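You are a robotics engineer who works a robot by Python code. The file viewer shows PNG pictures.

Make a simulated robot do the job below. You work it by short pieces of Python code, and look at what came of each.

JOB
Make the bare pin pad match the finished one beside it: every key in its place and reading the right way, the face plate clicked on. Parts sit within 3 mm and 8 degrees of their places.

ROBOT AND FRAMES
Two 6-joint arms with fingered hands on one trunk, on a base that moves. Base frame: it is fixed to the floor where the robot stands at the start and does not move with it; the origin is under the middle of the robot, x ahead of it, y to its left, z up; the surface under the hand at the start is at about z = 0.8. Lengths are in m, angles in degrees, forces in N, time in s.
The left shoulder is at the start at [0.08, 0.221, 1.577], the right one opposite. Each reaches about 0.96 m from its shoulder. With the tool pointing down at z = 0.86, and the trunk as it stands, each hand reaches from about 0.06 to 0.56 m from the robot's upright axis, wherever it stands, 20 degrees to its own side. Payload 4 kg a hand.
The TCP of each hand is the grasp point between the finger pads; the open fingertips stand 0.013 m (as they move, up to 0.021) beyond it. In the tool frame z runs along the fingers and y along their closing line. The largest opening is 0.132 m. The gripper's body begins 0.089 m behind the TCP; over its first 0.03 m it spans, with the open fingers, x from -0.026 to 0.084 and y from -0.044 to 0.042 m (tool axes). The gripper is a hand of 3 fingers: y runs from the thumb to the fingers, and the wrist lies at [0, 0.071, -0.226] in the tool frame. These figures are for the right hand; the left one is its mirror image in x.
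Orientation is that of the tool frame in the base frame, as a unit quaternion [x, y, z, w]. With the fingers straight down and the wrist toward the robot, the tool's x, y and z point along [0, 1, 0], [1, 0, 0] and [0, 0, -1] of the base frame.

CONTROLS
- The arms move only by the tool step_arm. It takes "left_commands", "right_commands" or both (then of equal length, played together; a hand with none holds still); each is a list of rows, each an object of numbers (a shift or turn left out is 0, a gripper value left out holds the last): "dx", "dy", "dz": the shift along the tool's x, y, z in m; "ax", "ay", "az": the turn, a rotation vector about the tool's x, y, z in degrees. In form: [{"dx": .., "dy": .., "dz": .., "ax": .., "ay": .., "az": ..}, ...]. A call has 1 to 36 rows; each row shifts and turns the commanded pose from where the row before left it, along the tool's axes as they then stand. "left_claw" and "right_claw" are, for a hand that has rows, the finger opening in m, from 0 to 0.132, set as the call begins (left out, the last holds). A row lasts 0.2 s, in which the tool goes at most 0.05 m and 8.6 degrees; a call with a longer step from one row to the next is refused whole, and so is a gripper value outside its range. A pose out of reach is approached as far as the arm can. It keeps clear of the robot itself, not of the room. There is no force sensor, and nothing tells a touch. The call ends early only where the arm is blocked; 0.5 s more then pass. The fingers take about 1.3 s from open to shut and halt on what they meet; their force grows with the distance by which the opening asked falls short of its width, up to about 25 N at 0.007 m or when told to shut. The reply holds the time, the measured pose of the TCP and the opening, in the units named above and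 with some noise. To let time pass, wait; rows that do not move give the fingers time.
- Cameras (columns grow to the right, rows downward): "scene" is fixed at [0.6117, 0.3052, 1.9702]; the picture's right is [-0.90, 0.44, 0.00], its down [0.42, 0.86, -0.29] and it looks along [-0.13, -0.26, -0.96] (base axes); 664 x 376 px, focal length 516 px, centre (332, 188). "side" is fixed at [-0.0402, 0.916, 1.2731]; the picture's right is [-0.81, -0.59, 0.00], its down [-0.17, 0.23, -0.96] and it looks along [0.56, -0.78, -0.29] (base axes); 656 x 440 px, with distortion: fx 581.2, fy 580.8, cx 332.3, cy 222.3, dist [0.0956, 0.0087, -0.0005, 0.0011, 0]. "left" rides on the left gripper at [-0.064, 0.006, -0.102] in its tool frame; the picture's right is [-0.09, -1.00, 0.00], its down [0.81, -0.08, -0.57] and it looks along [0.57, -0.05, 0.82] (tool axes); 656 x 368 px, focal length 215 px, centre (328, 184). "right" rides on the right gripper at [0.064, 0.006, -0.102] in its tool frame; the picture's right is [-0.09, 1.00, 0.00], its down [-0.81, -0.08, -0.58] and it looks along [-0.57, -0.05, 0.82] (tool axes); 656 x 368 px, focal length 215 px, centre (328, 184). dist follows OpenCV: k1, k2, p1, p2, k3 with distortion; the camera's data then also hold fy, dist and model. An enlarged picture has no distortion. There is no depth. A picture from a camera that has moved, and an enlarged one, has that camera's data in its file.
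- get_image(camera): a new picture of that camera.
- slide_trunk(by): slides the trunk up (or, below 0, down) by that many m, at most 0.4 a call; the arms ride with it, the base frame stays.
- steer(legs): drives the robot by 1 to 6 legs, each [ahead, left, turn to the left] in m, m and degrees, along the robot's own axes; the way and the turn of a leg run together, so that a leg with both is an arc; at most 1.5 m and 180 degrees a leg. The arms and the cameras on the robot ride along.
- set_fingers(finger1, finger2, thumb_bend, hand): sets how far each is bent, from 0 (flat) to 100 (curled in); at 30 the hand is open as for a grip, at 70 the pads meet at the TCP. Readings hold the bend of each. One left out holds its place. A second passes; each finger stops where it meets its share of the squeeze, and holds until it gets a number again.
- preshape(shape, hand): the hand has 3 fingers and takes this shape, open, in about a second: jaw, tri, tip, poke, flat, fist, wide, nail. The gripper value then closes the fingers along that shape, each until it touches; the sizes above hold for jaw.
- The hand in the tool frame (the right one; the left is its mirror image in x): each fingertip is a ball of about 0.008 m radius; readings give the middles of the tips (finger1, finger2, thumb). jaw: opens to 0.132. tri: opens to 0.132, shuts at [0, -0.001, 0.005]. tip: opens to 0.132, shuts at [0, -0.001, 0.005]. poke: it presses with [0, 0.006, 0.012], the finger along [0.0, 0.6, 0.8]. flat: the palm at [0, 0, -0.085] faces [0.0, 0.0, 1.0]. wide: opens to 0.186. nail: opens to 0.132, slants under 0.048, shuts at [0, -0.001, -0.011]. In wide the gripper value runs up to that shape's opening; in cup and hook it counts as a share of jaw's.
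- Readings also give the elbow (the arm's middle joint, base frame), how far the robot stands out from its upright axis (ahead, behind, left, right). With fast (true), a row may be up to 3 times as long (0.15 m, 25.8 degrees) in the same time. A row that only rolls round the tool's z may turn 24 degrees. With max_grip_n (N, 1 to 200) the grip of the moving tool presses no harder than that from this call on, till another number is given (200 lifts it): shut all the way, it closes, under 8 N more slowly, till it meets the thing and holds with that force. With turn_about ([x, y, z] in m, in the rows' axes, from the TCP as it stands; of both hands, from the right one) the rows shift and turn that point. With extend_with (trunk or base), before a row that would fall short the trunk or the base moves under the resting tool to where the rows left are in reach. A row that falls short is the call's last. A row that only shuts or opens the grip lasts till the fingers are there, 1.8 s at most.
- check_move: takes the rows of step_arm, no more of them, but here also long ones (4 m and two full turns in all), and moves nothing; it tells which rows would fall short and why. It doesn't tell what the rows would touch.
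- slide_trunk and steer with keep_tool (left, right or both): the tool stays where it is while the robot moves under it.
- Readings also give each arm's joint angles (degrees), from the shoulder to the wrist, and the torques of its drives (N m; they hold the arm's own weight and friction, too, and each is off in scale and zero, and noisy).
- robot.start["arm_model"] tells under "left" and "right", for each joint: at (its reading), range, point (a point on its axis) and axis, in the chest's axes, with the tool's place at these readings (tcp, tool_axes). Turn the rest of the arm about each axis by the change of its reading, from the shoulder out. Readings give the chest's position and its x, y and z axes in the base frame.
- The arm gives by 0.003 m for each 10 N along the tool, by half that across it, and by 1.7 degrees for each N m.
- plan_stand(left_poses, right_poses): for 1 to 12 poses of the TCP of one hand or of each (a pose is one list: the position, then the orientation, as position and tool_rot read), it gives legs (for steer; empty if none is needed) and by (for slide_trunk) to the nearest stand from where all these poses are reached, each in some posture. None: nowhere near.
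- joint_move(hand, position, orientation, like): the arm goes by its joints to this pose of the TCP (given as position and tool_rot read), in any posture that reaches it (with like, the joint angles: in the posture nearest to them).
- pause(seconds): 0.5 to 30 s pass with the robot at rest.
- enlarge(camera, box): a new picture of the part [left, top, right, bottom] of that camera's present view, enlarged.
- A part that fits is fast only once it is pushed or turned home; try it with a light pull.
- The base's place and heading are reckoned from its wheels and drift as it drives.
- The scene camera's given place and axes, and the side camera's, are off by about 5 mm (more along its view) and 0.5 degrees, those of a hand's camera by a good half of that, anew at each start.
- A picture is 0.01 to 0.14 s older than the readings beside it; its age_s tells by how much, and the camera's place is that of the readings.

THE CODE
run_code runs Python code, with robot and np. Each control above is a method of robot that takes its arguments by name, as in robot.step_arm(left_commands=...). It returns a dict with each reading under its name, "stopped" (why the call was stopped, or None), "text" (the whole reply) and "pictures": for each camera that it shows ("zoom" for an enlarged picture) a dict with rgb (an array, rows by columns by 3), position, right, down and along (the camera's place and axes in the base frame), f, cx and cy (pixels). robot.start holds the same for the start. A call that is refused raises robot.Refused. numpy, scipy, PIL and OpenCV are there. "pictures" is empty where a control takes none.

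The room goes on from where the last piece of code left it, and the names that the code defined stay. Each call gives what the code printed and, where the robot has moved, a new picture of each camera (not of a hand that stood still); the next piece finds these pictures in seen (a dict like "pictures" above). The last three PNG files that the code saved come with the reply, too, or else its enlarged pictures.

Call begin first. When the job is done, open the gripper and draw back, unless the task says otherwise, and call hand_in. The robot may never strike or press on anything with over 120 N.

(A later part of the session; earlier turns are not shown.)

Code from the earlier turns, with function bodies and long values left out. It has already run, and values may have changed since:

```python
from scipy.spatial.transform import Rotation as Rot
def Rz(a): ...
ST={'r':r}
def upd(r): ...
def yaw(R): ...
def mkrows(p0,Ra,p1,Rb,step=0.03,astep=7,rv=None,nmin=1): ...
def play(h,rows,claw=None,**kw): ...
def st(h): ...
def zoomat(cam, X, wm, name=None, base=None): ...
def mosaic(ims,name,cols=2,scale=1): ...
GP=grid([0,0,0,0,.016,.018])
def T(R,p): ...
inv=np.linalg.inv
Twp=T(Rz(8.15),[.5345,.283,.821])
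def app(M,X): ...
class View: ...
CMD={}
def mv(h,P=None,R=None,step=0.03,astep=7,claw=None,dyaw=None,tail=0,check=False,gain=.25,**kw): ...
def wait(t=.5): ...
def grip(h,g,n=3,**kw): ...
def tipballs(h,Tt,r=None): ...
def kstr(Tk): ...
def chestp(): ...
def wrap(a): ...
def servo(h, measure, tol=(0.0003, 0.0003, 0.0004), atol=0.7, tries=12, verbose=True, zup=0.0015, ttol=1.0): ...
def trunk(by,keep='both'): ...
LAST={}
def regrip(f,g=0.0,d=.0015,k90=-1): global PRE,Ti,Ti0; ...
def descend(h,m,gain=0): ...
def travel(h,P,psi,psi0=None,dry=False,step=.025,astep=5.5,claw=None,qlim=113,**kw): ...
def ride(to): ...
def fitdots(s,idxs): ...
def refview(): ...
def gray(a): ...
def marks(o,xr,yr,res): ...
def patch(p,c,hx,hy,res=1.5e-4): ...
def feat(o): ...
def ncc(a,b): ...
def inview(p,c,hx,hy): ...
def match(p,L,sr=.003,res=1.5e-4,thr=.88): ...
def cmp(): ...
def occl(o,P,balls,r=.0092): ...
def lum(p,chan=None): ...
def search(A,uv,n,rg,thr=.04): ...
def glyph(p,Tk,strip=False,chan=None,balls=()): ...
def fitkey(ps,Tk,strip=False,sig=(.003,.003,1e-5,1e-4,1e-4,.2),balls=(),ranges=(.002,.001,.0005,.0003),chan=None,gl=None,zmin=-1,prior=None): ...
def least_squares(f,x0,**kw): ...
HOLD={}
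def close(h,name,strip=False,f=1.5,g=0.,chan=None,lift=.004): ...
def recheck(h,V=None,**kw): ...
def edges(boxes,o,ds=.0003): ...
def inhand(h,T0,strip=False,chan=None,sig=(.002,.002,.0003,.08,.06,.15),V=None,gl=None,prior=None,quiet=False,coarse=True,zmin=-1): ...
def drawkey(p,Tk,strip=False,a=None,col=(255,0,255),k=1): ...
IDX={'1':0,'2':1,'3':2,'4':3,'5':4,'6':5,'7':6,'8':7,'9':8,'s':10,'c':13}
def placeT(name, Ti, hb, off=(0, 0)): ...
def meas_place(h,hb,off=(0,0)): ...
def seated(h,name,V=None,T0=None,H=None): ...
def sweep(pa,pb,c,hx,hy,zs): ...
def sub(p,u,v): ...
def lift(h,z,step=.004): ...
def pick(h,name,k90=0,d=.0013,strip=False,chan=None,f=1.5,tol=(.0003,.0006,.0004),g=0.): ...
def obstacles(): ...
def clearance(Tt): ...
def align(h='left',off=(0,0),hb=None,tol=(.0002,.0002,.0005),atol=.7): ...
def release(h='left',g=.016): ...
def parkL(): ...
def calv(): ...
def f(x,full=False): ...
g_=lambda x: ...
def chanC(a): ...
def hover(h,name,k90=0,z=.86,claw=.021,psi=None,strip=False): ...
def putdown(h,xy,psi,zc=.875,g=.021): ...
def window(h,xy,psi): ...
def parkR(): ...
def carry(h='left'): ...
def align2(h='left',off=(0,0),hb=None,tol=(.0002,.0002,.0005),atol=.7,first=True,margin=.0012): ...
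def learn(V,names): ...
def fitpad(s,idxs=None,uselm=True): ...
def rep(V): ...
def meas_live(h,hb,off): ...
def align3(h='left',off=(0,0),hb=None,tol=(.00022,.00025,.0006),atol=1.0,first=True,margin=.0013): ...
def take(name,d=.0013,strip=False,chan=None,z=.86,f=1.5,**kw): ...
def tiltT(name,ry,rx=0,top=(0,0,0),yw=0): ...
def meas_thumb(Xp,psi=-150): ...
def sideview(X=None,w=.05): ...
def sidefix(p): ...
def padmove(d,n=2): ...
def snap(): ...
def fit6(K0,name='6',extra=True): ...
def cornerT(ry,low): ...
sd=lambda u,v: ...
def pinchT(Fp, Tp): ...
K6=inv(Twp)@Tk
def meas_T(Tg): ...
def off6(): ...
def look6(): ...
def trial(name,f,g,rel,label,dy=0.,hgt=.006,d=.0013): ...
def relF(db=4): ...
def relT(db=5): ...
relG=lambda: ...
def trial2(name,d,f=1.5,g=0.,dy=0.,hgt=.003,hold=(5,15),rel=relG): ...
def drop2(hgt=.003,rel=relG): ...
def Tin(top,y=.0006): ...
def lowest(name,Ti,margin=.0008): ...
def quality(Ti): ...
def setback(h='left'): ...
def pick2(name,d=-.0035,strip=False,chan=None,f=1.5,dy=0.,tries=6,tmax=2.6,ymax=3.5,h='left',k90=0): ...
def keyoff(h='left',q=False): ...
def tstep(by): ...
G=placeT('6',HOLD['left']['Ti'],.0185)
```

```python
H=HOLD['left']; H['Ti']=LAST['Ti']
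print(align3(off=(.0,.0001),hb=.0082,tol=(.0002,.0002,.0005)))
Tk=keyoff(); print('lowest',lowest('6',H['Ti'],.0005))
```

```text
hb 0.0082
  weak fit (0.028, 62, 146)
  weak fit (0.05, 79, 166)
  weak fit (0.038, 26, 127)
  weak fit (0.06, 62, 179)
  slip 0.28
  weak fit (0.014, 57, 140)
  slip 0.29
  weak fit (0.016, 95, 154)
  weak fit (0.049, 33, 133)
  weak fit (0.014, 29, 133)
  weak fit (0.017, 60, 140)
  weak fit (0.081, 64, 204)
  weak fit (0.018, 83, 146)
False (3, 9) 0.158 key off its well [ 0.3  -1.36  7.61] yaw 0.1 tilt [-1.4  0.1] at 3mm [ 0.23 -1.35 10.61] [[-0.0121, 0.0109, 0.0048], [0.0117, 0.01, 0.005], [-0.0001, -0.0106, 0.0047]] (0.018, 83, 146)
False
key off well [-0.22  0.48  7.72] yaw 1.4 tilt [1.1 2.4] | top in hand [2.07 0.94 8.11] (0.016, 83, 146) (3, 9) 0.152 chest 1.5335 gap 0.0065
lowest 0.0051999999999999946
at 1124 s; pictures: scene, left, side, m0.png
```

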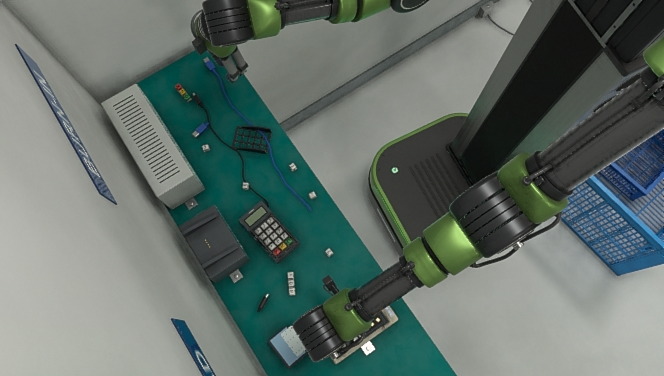

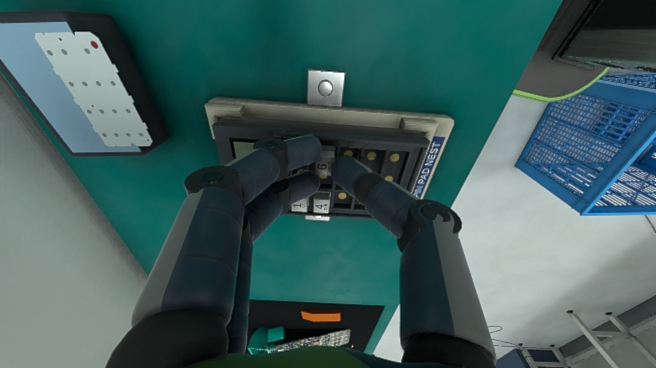

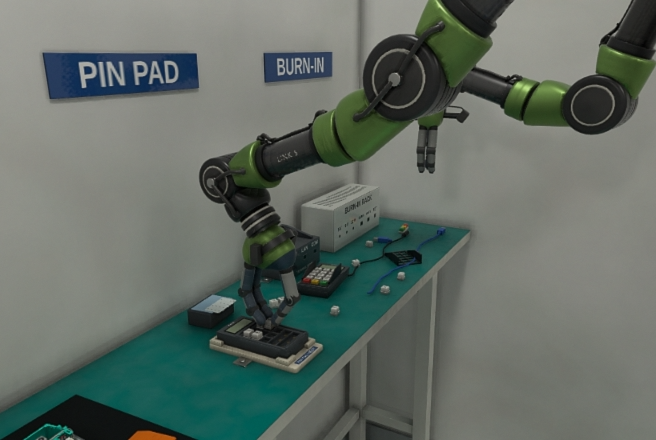

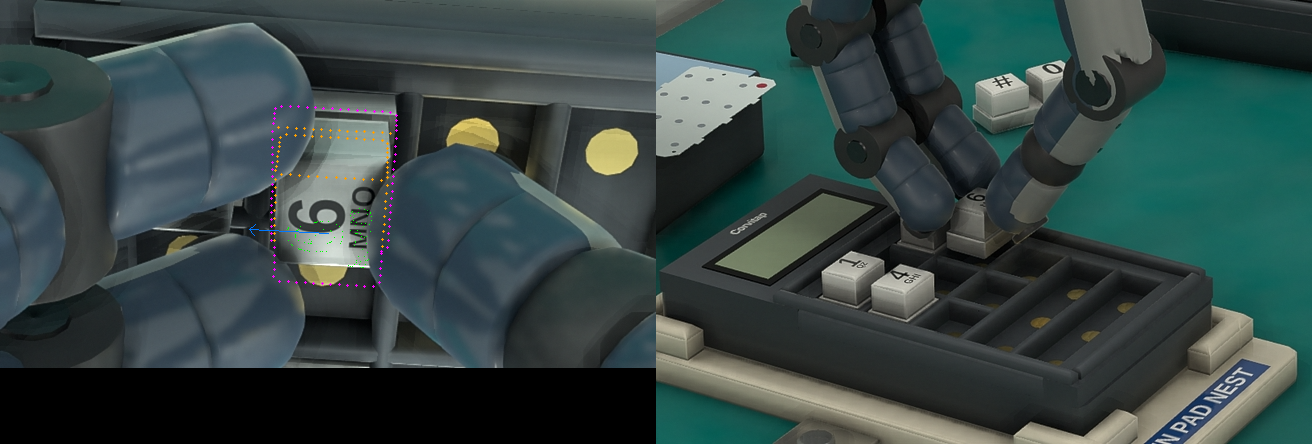

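```python
def recheck(h,V=None,**kw):
    H=HOLD[h]; q=kw.pop('quiet',False)
    Ti,a=inhand(h,H['Ti'],H['strip'],H['chan'],gl=H['gl'],prior=H['Ti0'],V=V,coarse=False,quiet=True,**kw); e=LAST['e']
    if not(e[1]>.8*e[2] and e[0]<.03):
        L=dict(LAST); T2,a2=inhand(h,H['Ti'],H['strip'],H['chan'],gl=H['gl'],prior=H['Ti0'],V=LAST['V'],quiet=True,**kw); e2=LAST['e']
        if e2[1]/e2[2]>e[1]/e[2]: Ti,a=T2,a2
        else: LAST.update(L)
    if not q: print('in hand: top',np.round(app(Ti,[0,0,.0123])*1000,2),'yaw %.1f tilt %.1f'%quality(Ti),np.round(np.degrees(Ti[:2,2]),1),LAST['e'],'gap',ST['r'][h+'_finger_gap'])
    return Ti,a
print(np.round(app(H['Ti'],[0,0,.0123])*1000,2))
Ti,a=recheck('left'); H['Ti']=Ti
keyoff(); keyoff(); rep(LAST['V'])
print(servo('left',meas_live('left',.0082,(0,.0001)),tol=(.0002,.0002,.0005),atol=1.,tries=12,verbose=True))
keyoff(); mosaic([LAST['a']],'m0.png')
```

```text
[-0.26  0.96  8.2 ]
in hand: top [-0.34  0.97  8.06] yaw 1.8 tilt 1.9 [ 1.7 -0.8] (0.017, 154, 162) gap 0.0065
key off well [ 0.23 -1.78  7.77] yaw 0.7 tilt [-1.2  1.7] | top in hand [-0.34  0.95  8.05] (0.015, 152, 163) (3, 9) 0.159 chest 1.5335 gap 0.0065
key off well [ 0.22 -1.77  7.77] yaw 0.7 tilt [-1.2  1.6] | top in hand [-0.34  0.95  8.06] (0.014, 149, 163) (3, 9) 0.154 chest 1.5335 gap 0.0065
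(3, 9) 0.154 [552.04 266.24 849.11] {'d6': [-0.1, -0.2], 'd11': [0.0, -0.1], 'd14': [-0.2, -0.1], 'L1': [-0.2, 1.0], 'L5': [0.2, 0.3], 'L6': [0.1, 0.3], 'L7': [0.1, 0.1], 'L9': [0.6, 1.8], 'L11': [-0.2, 0.5], 'L12': [0.6, 0.0], 'L13': [2.4, 2.4], '40': [0.2, 0.0]}
  servo 0 [ 0.32 -1.8  -0.44] [ 0.11 -0.3   0.74]
  slip 0.34
  servo 1 [-0.29  1.47  0.53] [-0.11  0.45 -1.08]
  servo 2 [-0.07 -0.36  0.53] [ 0.05 -0.15 -0.15]
  servo 3 [-0.12  0.36 -0.94] [ 0.05 -0.16 -0.19]
  weak fit (0.031, 154, 168)
  servo 4 [ 0.52  0.49 -0.98] [ 0.04 -0.12 -0.16]
  servo 5 [ 0.87 -0.32 -0.63] [ 0.09 -0.09 -0.9 ]
  servo 6 [-0.82 -0.07  0.91] [ 0.13 -0.08  0.69]
  servo 7 [-0.19  0.19  1.5 ] [ 0.06 -0.12  0.92]
  servo 8 [ 0.24  0.82 -1.09] [ 0.01 -0.   -0.14]
  servo 9 [-0.84 -0.52 -0.57] [ 0.08  0.01 -0.15]
  servo 10 [-0.2  -0.43 -0.43] [ 0.05  0.02 -0.12]
  servo 11 [ 0.51 -0.45 -0.06] [ 0.1   0.03 -0.14]
False
key off well [ 0.48 -0.37  8.12] yaw -0.0 tilt [-1.3  0. ] | top in hand [-0.26  0.95  8.26] (0.01, 150, 163) (4, 9) 0.175 chest 1.5335 gap 0.0065
at 1139 s; pictures: scene, side, m0.png
```

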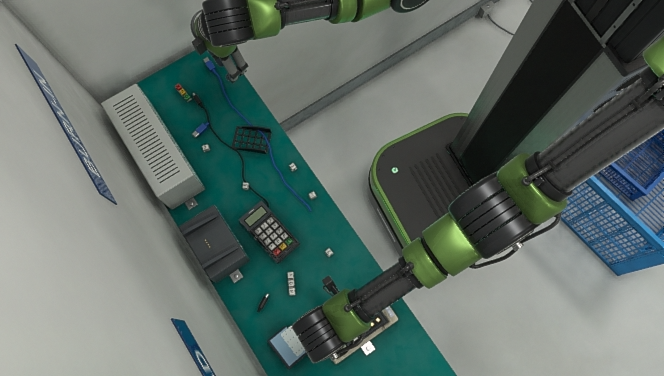

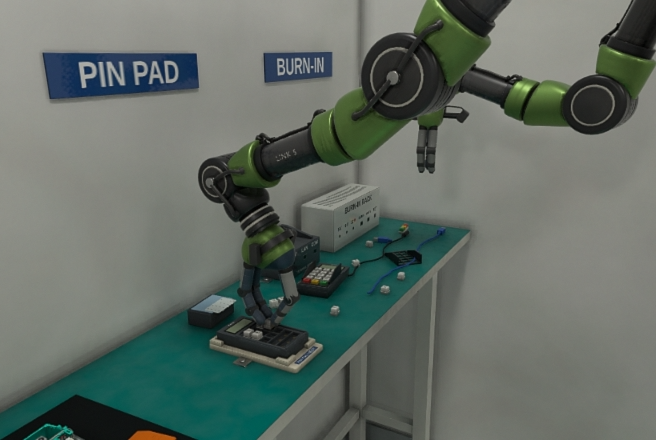

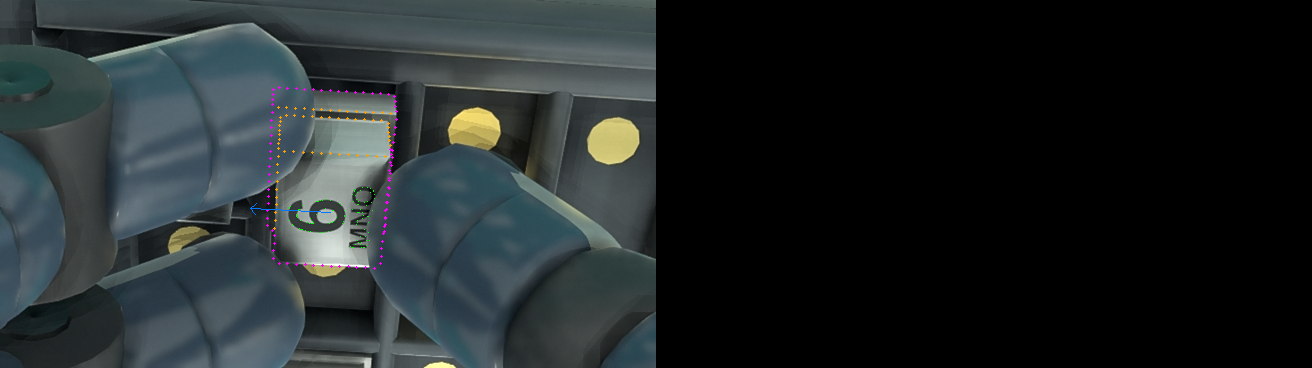

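```python
h='left'; mv(h,CMD[h][:3,3]+[0,0,.008],step=.004,gain=0); wait()
def tp():
    V=View('left'); M=inv(Twp)@V.Tt; return np.r_[app(M,[0,0,.02])*1000,yaw(M[:3,:3])]
def path(h,pts,steps):
    C=CMD[h]; p,R=C[:3,3],C[:3,:3]; rows=[]
    for (P,R2),s in zip(pts,steps):
        rows+=mkrows(p,R,P,R2,step=s)+[{}]; p,R=P,R2
    r=play(h,rows); CMD[h]=T(R,p); return r
P,R=CMD[h][:3,3].copy(),CMD[h][:3,:3].copy(); x0=tp()
def rep_test(label,fn,n=5):
    X=[]
    for i in range(n): fn(); wait(.5); X.append(tp()-x0)
    X=np.array(X); print(label,'mean',np.round(X.mean(0),2),'sd',np.round(X.std(0),2)); print(np.round(X,2).T)
rep_test('zero',lambda:play(h,[{}]*2),3)
rep_test('z3',lambda:path(h,[(P+[0,0,.003],R),(P,R)],[.004,.004]))
rep_test('diag',lambda:path(h,[(P+[-.002,.003,.003],Rz(2)@R),(P,R)],[.005,.005]))
rep_test('diagslow',lambda:path(h,[(P+[-.002,.003,.003],Rz(2)@R),(P,R)],[.005,.0004]))
```

```text
zero mean [ 0.03 -0.01 -0.03  0.01] sd [0.01 0.   0.01 0.  ]
[[ 0.04  0.02  0.03]
 [-0.01 -0.   -0.01]
 [-0.01 -0.03 -0.03]
 [ 0.    0.01  0.01]]
z3 mean [ 0.35  0.49  0.26 -0.  ] sd [0.57 0.26 0.47 0.01]
[[ 0.47  0.14 -0.61  0.66  1.1 ]
 [ 0.15  0.88  0.69  0.31  0.4 ]
 [-0.43  0.21  1.    0.47  0.07]
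 [-0.    0.   -0.02  0.   -0.  ]]
diag mean [0.94 0.82 0.07 0.29] sd [0.33 0.79 0.23 0.05]
[[ 1.11  0.32  0.99  1.02  1.27]
 [ 1.79  1.18  1.32  0.14 -0.33]
 [ 0.22 -0.24 -0.11  0.1   0.39]
 [ 0.38  0.24  0.25  0.27  0.29]]
diagslow mean [-0.65 -0.97 -1.63  0.05] sd [0.59 0.64 0.46 0.13]
[[-0.   -0.17 -0.99 -0.46 -1.62]
 [-0.35 -0.15 -1.09 -1.35 -1.89]
 [-1.12 -1.09 -1.81 -1.83 -2.28]
 [ 0.26  0.04  0.13 -0.12 -0.06]]
at 1178 s; pictures: scene, left, side, 3255_zoom.png, 3259_zoom.png, 3260_zoom.png
```

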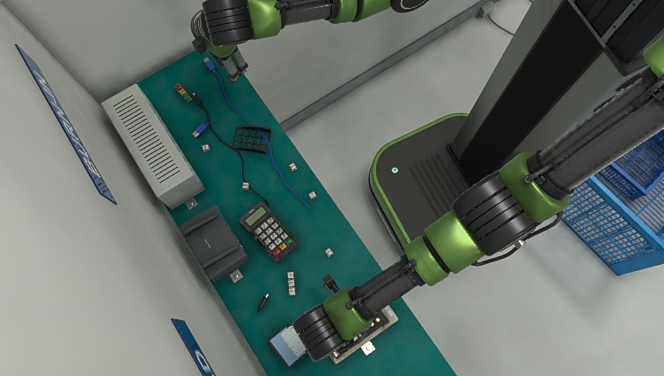

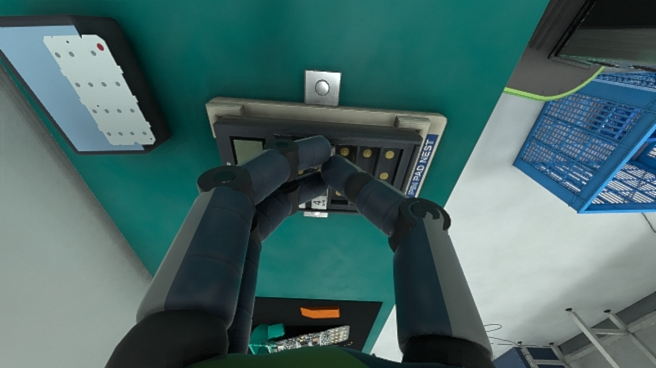

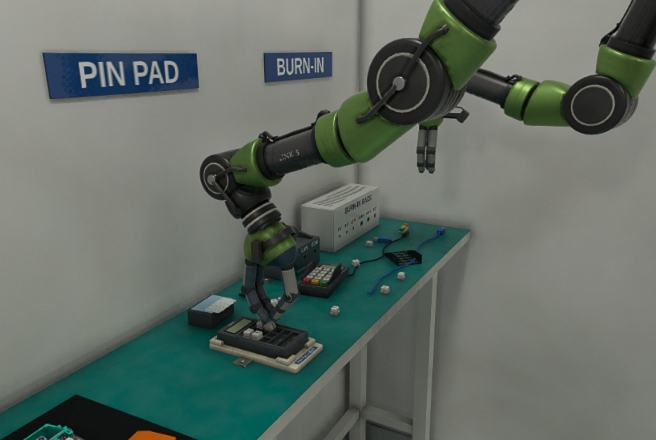

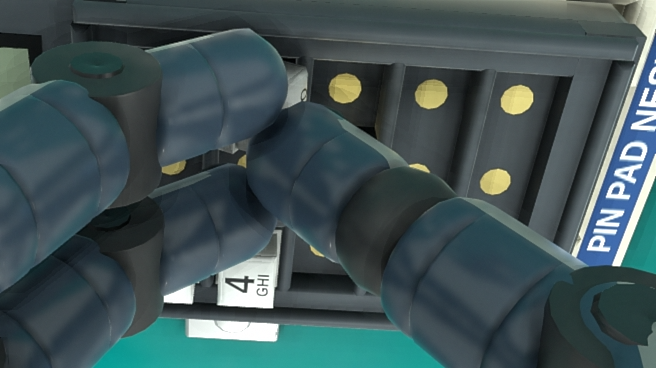

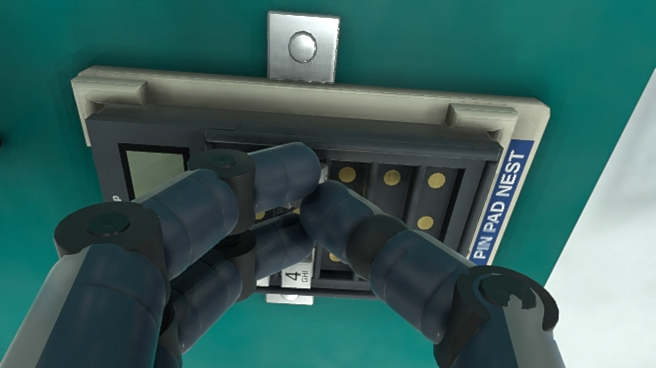

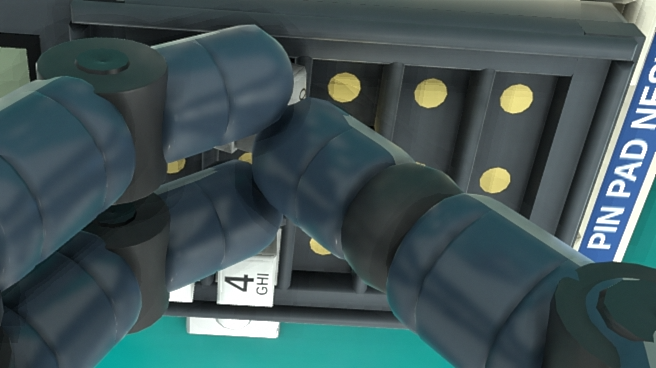

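```python
st('left'); print(ST['r']['left_fingertips'])
ps0,_=zoomat('side',app(Twp,GP[IDX['6']]+[0,0,.012]),.08)
mv(h,CMD[h][:3,3]+[0,0,.006],step=.004,gain=0); grip(h,.04,4); wait()
V=View(h); a=V.z(app(Twp,GP[IDX['6']]+[0,0,.008]),.06)['rgb']
ps,_=zoomat('side',app(Twp,GP[IDX['6']]+[0,0,.012]),.08)
mosaic([a,ps['rgb']],'m.png')
```

```text
left [0.5497 0.2642 0.8548] yaw 6.97 z [ 0.0027  0.003  -1.    ] gap 0.0 q [5.5, 31.6, 0.0, 38.8, 0.9, -110.0, 1.4] chest [0.0056, -0.0005, 1.5335] t 1178.0
[[-0.0117, 0.0054, 0.0057], [0.012, 0.0061, 0.0051], [0.0004, -0.0062, 0.0029]]
at 1181 s; pictures: scene, left, side, m.png
```

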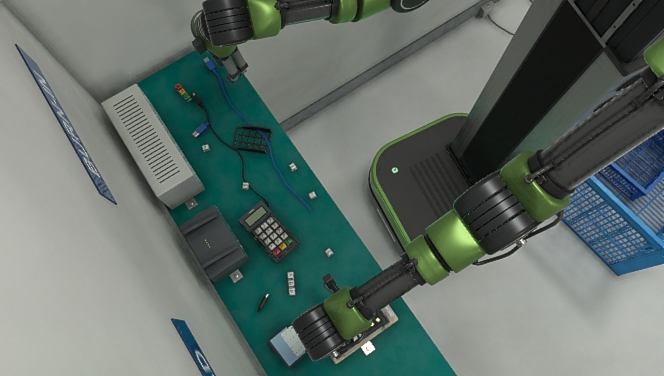

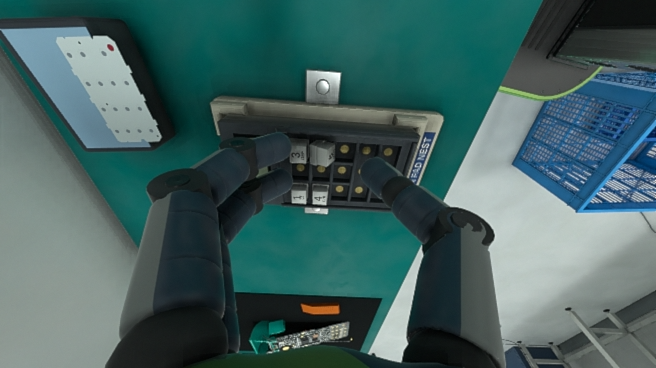

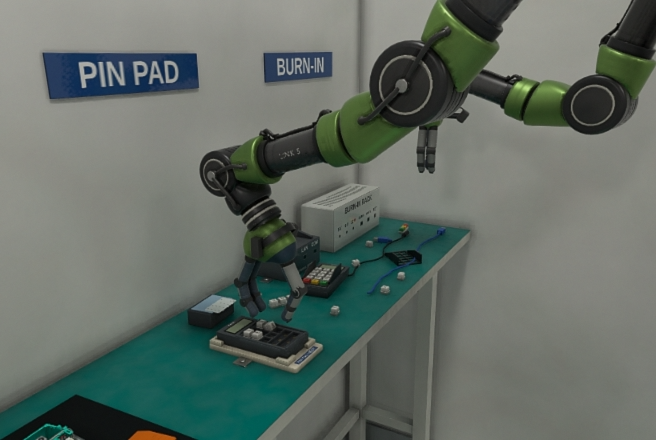

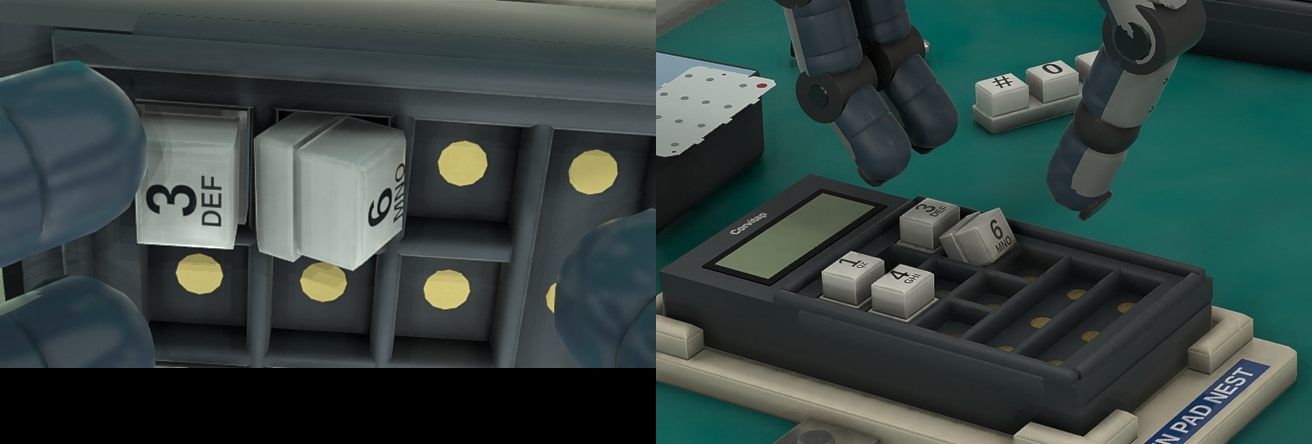

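```python
import linecache
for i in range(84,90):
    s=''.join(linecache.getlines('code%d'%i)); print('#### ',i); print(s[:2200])
print(kstr(K6),np.round(K6,4))
```

```text
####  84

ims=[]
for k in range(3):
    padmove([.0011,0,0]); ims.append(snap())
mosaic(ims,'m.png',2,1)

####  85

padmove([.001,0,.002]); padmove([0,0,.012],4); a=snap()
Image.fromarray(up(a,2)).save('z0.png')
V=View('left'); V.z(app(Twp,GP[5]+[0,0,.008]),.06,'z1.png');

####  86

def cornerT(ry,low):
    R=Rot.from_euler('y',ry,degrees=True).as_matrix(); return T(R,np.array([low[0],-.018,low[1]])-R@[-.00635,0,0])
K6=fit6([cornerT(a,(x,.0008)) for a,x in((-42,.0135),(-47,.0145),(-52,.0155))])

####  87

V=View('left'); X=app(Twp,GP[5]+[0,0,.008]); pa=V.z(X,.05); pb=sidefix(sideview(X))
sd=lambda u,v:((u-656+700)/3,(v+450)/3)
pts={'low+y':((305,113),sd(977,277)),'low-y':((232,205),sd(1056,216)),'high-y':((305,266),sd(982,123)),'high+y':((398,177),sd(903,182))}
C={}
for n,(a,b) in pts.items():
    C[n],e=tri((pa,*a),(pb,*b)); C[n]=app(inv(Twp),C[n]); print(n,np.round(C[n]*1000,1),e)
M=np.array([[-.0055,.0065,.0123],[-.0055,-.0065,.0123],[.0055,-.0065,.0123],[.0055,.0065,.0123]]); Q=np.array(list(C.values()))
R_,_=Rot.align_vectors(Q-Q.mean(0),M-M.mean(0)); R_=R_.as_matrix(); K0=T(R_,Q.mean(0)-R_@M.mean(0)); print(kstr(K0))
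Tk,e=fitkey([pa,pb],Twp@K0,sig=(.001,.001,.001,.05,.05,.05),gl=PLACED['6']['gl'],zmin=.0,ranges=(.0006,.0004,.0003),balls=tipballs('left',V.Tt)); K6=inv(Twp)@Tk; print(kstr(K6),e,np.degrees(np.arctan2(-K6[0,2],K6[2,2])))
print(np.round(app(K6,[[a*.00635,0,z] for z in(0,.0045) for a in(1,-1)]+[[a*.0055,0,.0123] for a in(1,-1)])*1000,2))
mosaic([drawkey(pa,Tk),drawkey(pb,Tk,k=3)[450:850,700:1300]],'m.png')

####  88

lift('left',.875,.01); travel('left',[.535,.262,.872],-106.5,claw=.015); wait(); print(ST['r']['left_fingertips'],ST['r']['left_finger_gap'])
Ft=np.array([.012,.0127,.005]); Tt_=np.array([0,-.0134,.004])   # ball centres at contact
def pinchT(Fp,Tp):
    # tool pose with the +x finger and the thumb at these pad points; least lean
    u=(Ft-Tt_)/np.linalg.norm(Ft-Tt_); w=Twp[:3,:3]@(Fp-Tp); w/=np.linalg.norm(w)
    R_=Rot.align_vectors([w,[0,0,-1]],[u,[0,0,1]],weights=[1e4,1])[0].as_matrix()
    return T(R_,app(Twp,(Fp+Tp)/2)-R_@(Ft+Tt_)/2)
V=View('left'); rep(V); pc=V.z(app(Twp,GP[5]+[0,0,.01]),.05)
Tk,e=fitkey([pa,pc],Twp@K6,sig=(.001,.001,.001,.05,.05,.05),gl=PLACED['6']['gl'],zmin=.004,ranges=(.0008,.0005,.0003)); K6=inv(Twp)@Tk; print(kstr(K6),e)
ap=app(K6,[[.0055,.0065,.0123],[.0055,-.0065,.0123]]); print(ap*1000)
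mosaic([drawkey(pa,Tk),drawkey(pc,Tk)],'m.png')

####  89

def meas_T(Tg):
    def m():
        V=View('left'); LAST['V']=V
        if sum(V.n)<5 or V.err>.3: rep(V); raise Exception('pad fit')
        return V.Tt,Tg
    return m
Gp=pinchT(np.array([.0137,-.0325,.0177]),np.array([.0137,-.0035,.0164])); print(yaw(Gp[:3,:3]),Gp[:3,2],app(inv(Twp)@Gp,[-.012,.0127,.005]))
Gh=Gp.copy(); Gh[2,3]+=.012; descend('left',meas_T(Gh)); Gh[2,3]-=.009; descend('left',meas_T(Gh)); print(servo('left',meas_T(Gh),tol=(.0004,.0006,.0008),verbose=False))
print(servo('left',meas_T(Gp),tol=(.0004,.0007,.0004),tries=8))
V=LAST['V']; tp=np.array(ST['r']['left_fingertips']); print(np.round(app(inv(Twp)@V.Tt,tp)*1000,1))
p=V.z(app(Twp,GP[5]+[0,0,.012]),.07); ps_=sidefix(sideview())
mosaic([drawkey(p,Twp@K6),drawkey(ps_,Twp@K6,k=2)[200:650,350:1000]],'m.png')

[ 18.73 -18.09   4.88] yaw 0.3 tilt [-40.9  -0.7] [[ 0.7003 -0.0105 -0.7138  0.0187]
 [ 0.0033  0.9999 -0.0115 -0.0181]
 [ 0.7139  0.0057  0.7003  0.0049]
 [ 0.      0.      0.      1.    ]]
at 1181 s; pictures: none, as the robot has not moved
```

```python
V=View('left'); X=app(Twp,GP[5]+[0,0,.008]); pa=V.z(X,.05); pb=sidefix(sideview(X)); gl6=HOLD['left']['gl']
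best=None
for a_,x in((-45,.0143),(-50,.0145),(-50,.0155),(-55,.0155),(-55,.0165),(-60,.017),(-52,.014),(-56,.0145)):
  for dy in(0,-.0007,.0007):
    K0=cornerT(a_,(x,.0008)); K0[1,3]+=dy
    Tk,e=fitkey([pa],Twp@K0,sig=(.001,.001,.0005,.05,.08,.05),gl=gl6,zmin=.0,ranges=(.001,.0006,.0004,.0003),balls=tipballs('left',V.Tt))
    if best is None or e[1]/e[2]>best[1][1]/best[1][2]: best=(Tk,e)
Tk,e=fitkey([pa,pb],best[0],sig=(.001,.001,.001,.05,.05,.05),gl=gl6,zmin=.0,ranges=(.0006,.0004,.0003),balls=tipballs('left',V.Tt))
K6old=K6; K6=inv(Twp)@Tk; print(kstr(K6),best[1],e,np.degrees(np.arctan2(-K6[0,2],K6[2,2])))
print(np.round(app(K6,[[a*.00635,0,z] for z in(0,.0045) for a in(1,-1)]+[[a*.0055,0,.0123] for a in(1,-1)])*1000,2))
mosaic([drawkey(pa,Tk),drawkey(pb,Tk,k=3)[450:850,700:1300]],'m.png')
```

```text
[ 20.91 -18.24   6.3 ] yaw 0.8 tilt [-51.1  -0.7] (0.065, 209, 266) (0.079, 277, 533) 63.17795887275005
[[ 23.78 -18.2   11.97]
 [ 18.05 -18.29   0.63]
 [ 19.76 -18.25  14.  ]
 [ 14.03 -18.34   2.66]
 [ 12.42 -18.35  16.76]
 [  7.46 -18.43   6.94]]
at 1181 s; pictures: m.png
```

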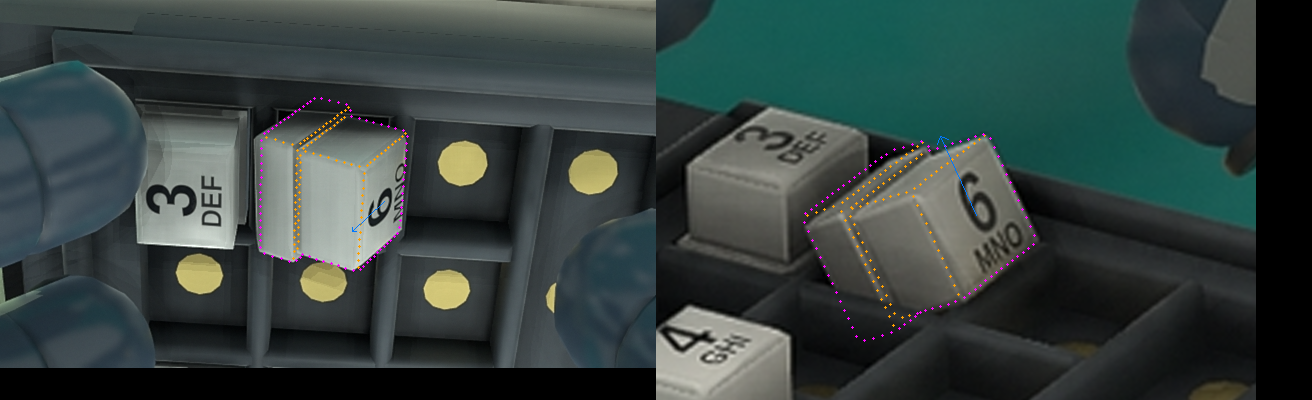

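```python
print(window('left',[.535,.262],-106.5),chestp())
travel('left',[.535,.262,.872],-106.5,claw=.015); wait(); st('left')
V=View('left'); rep(V); pc=V.z(app(Twp,GP[5]+[0,0,.01]),.05)
Tk,e=fitkey([pa,pc],Twp@K6,sig=(.001,.001,.001,.05,.05,.05),gl=gl6,zmin=.004,ranges=(.0008,.0005,.0003)); K6=inv(Twp)@Tk; print(kstr(K6),e,np.degrees(np.arctan2(-K6[0,2],K6[2,2])))
ap=app(K6,[[.0055,.0065,.0123],[.0055,-.0065,.0123]]); print(ap*1000)
mosaic([drawkey(pa,Tk),drawkey(pc,Tk)],'m.png')
```

```text
(0.5, 0.79) [ 0.0056 -0.0005  1.5335]
left [0.5343 0.2588 0.8684] yaw -106.55 z [-0.0037  0.0026 -1.    ] gap 0.015 q [-3.9, 8.9, 0.0, 75.3, -40.1, -77.4, -96.0] chest [0.0047, -0.0003, 1.5332] t 1186.2
(8, 5) 0.096 [533.98 259.82 868.98] {'d4': [-0.2, -0.1], 'd6': [-0.1, 0.0], 'd7': [0.0, -0.0], 'd8': [-0.1, -0.1], 'd9': [0.1, 0.0], 'd10': [0.0, 0.1], 'd11': [0.0, 0.0], 'd14': [0.0, 0.1], 'L1': [-0.3, 0.1], 'L3': [0.0, 0.3], 'L11': [0.7, -0.8], 'L12': [0.8, -1.0], '40': [1.5, -1.5]}
[ 20.94 -17.72   5.45] yaw 1.9 tilt [-49.6  -2.5] (0.062, 320, 481) 60.14544638734787
[[ 12.7178 -11.6802  16.3889]
 [ 13.3167 -24.666   16.2903]]
at 1186 s; pictures: scene, left, side, m.png
```

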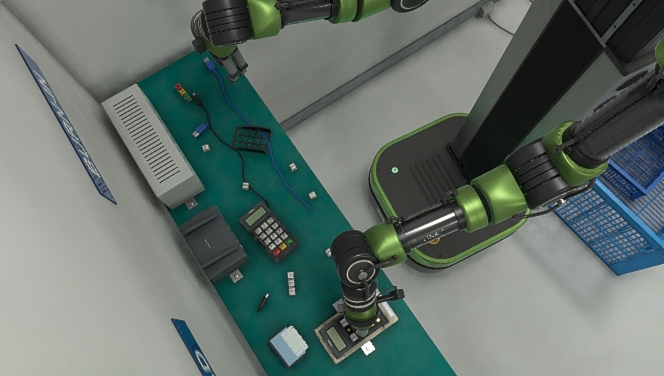

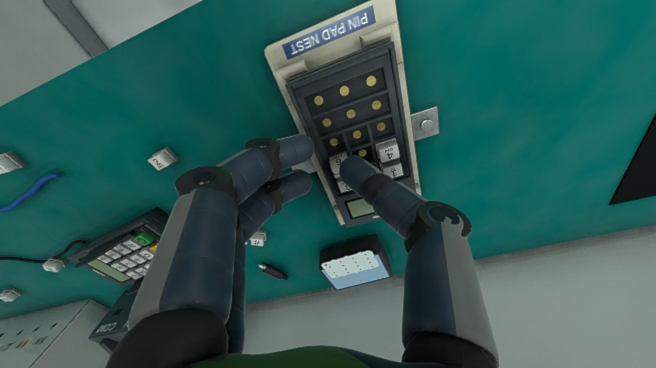

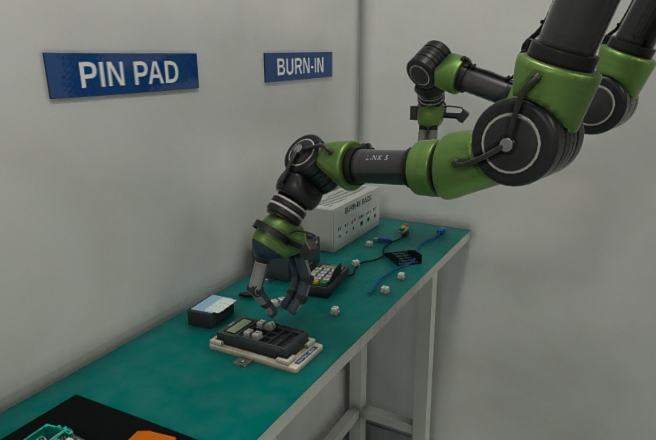

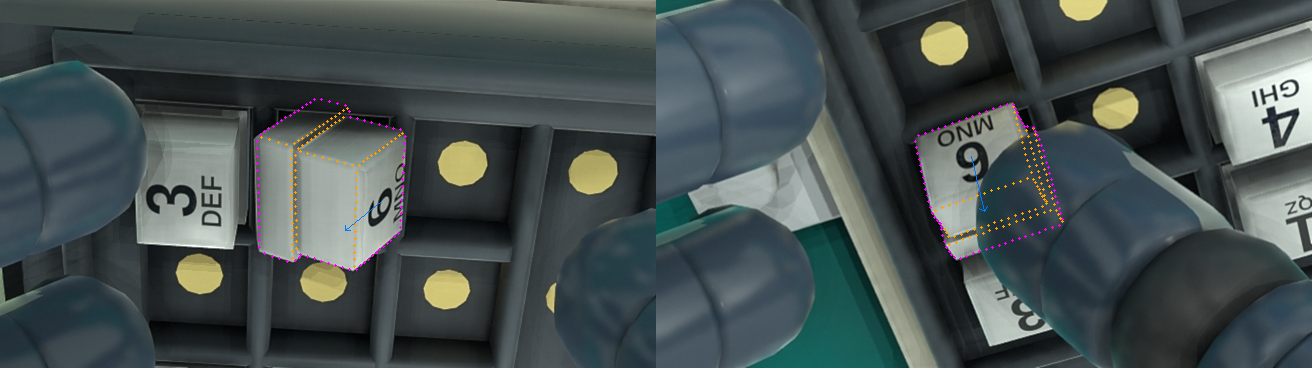

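```python
Gp=pinchT(np.array([.0137,-.0325,.0176]),np.array([.0137,-.0035,.0159]))
c=app(Twp,[.0137,-.018,.017]); Rb=Rot.from_rotvec(Twp[:3,1]*np.radians(12)).as_matrix(); Gp2=T(Rb,c-Rb@c)@Gp
Gh=Gp2.copy(); Gh[2,3]+=.014; V=View('left'); D=Gh@inv(V.Tt); Cn=D@CMD['left']; mv('left',Cn[:3,3],Cn[:3,:3],step=.008,astep=4,gain=0,check=True); wait()
grip('left',.020,3); grip('left',.0102,4); print(ST['r']['left_fingertips'],ST['r']['left_finger_gap'])
Gh=Gp2.copy(); Gh[2,3]+=.005; descend('left',meas_T(Gh)); print(servo('left',meas_T(Gh),tol=(.0003,.0003,.0008),verbose=False,tries=25))
padmove([0,0,-.0025],2); e=off6(); padmove([0,0,-(e[2]-.0003)],2); e=off6()
ims=look6(); mosaic(ims,'m.png')
```

```text
[[-0.0122, 0.013, 0.0054], [0.0121, 0.0126, 0.0048], [-0.0007, -0.0137, 0.0034]] 0.0104
True
[-0.79  0.27  3.67] [ 1.2 -0.   1.9]
[ 0.35 -0.42  1.42] [-0.   0.5  0.8]
[[-0.0122, 0.013, 0.0054], [0.0121, 0.0126, 0.0048], [-0.0007, -0.0137, 0.0034]] 0.0105
at 1213 s; pictures: scene, left, side, m.png
```

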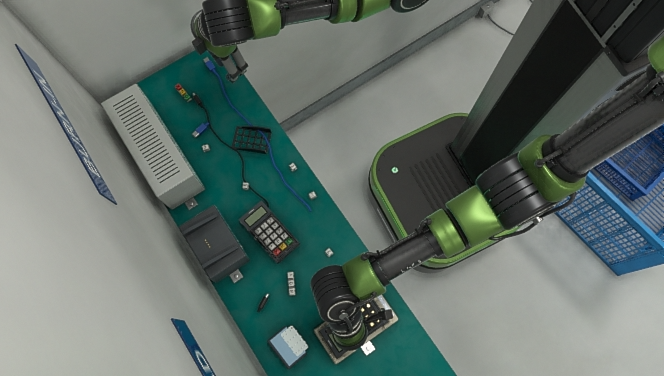

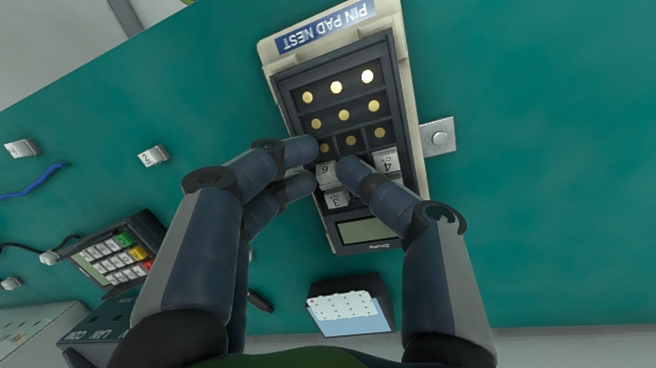

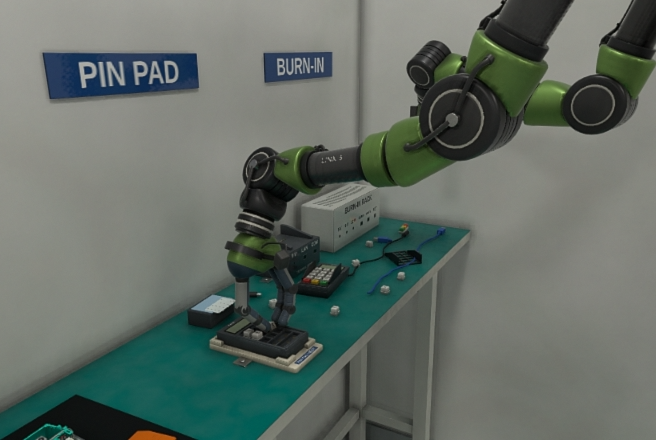

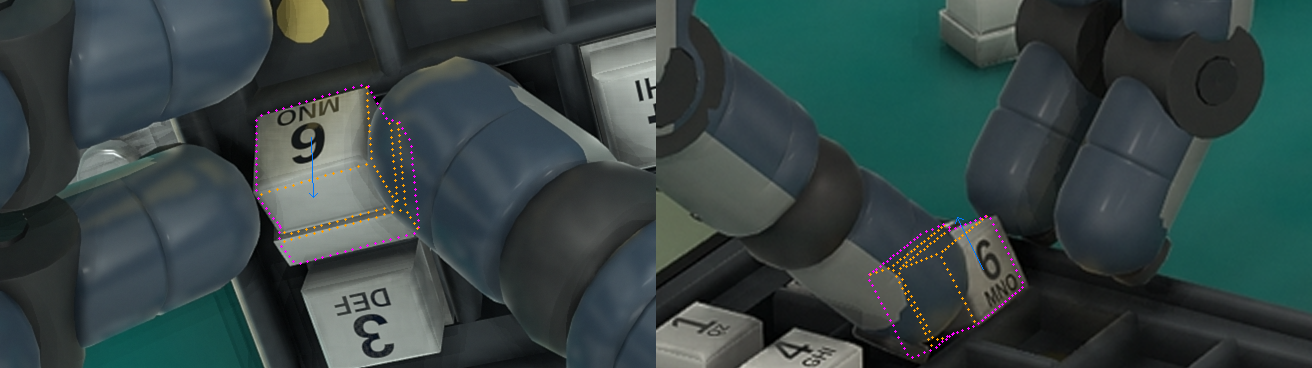

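```python
padmove([0,0,-.0012],1); e=off6()
if abs(e[0])<.0009 and abs(e[1])<.0009:
    grip('left',.006,6,max_grip_n=2.5); wait(); ims=look6()
    padmove([0,0,.004],4); ims+=look6()
    mosaic(ims,'m.png')
```

```text
[ 0.65 -0.47  1.49] [-0.3  0.5 -0.5]
[[-0.0124, 0.0108, 0.0047], [0.0121, 0.0126, 0.0048], [0.0, -0.012, 0.0047]] 0.0093
[[-0.0124, 0.0108, 0.0047], [0.0116, 0.0109, 0.005], [0.0, -0.012, 0.0047]] 0.0086
at 1219 s; pictures: scene, side, m.png
```

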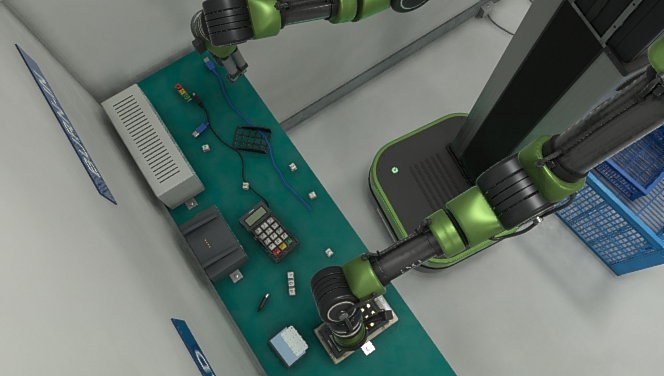

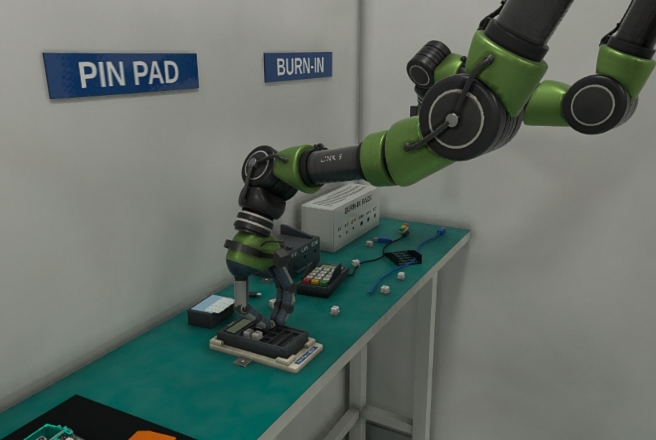

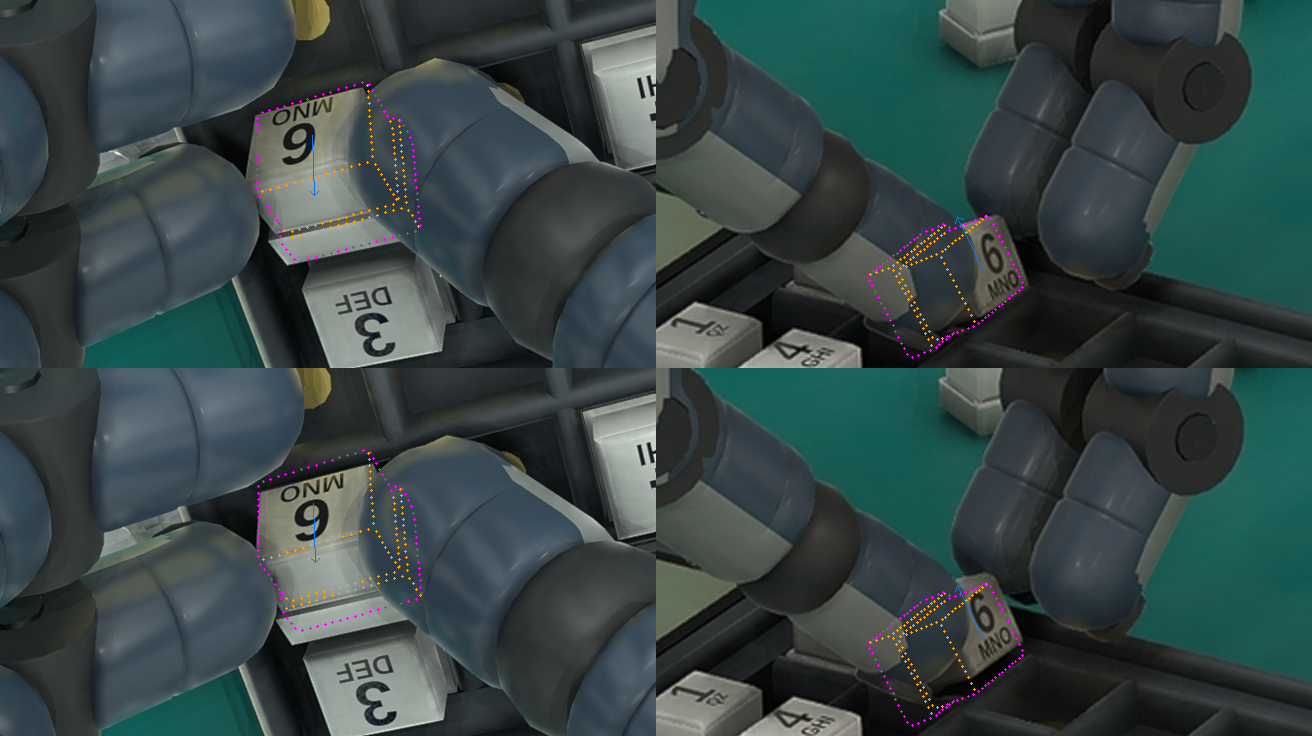

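```python
padmove([0,0,.004],4); ims=look6(); mosaic(ims,'m.png')
```

```text
[[-0.0124, 0.0108, 0.0047], [0.0116, 0.0109, 0.005], [0.0, -0.012, 0.0047]] 0.0086
at 1221 s; pictures: scene, side, m.png
```

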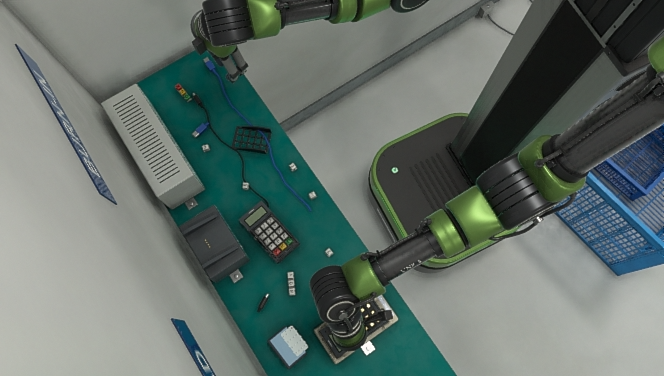

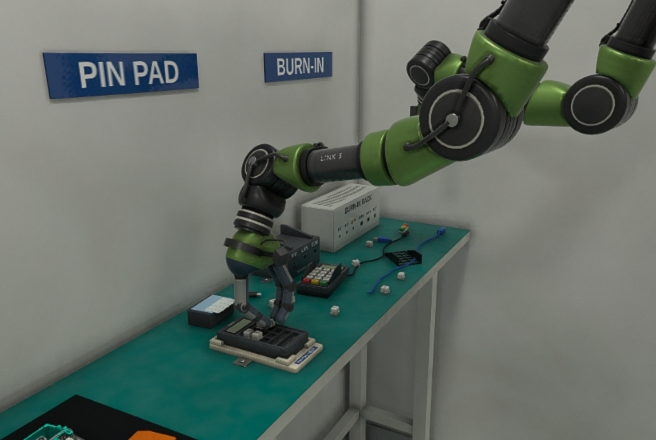

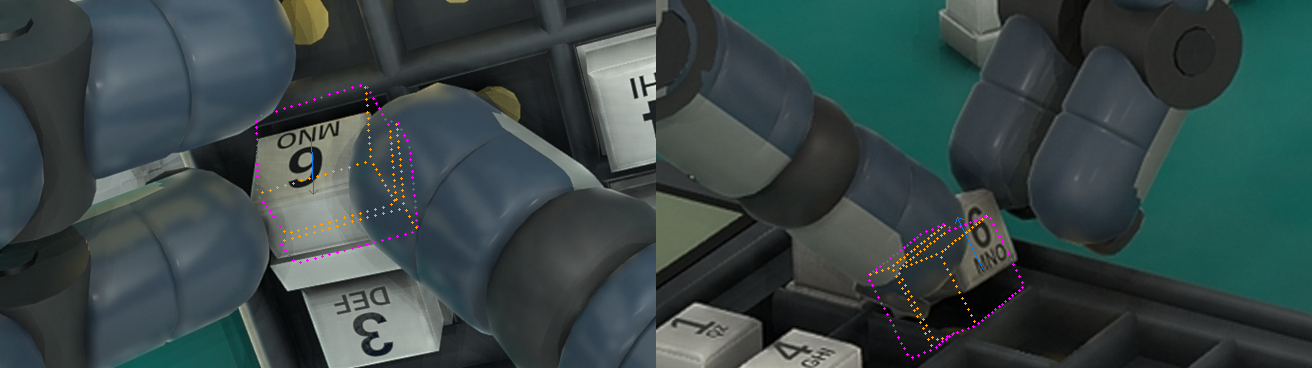

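```python
V=View('left'); e=off6(); Ti_=inv(V.Tt)@Twp@T(np.eye(3),[e[0]-.0006,e[1]+.0004,e[2]-.002])@K6
padmove([0,0,.010],8)
C=CMD['left']; mv('left',[.535,.185,C[2,3]],step=.006,gain=0); wait()
V=View('left',False); Tg=V.Tt@Ti_; p=V.z(app(Tg,[0,0,.007]),.05); best=None
for dx in (-.001,0,.001):
  for dy in (-.001,0,.001):
    Tk,e=fitkey(p,T(np.eye(3),[dx,dy,0])@Tg,sig=(.003,.003,.0007,.1,.1,.2),gl=gl6,balls=tipballs('left',V.Tt),ranges=(.001,.0006,.0004,.0003))
    if best is None or e[1]/e[2]>best[1][1]/best[1][2]: best=(Tk,e)
Tk,e=best; Kp=inv(Twp)@Tk; print(kstr(Kp),e,np.degrees(np.arctan2(-Kp[0,2],Kp[2,2]))); Ti6=inv(V.Tt)@Tk
ps_=sidefix(sideview(Tk[:3,3]))
mosaic([drawkey(p,Tk),drawkey(ps_,Tk,k=2)[250:618,350:1006]],'m.png'); st('left')
```

```text
[ 1.63 -0.03  6.33] [-1.2 -0.1  2.7]
[ -0.51 -98.82  22.44] yaw -17.8 tilt [-53.   -5.2] (0.028, 167, 222) 68.1593283627153
left [0.5357 0.185  0.8603] yaw -105.00 z [-0.1892 -0.1203 -0.9745] gap 0.0085 q [-9.1, 18.2, 0.0, 62.1, -31.2, -85.3, -95.6] chest [0.0034, -0.0002, 1.5315] t 1227.4
at 1227 s; pictures: scene, left, side, m.png
```

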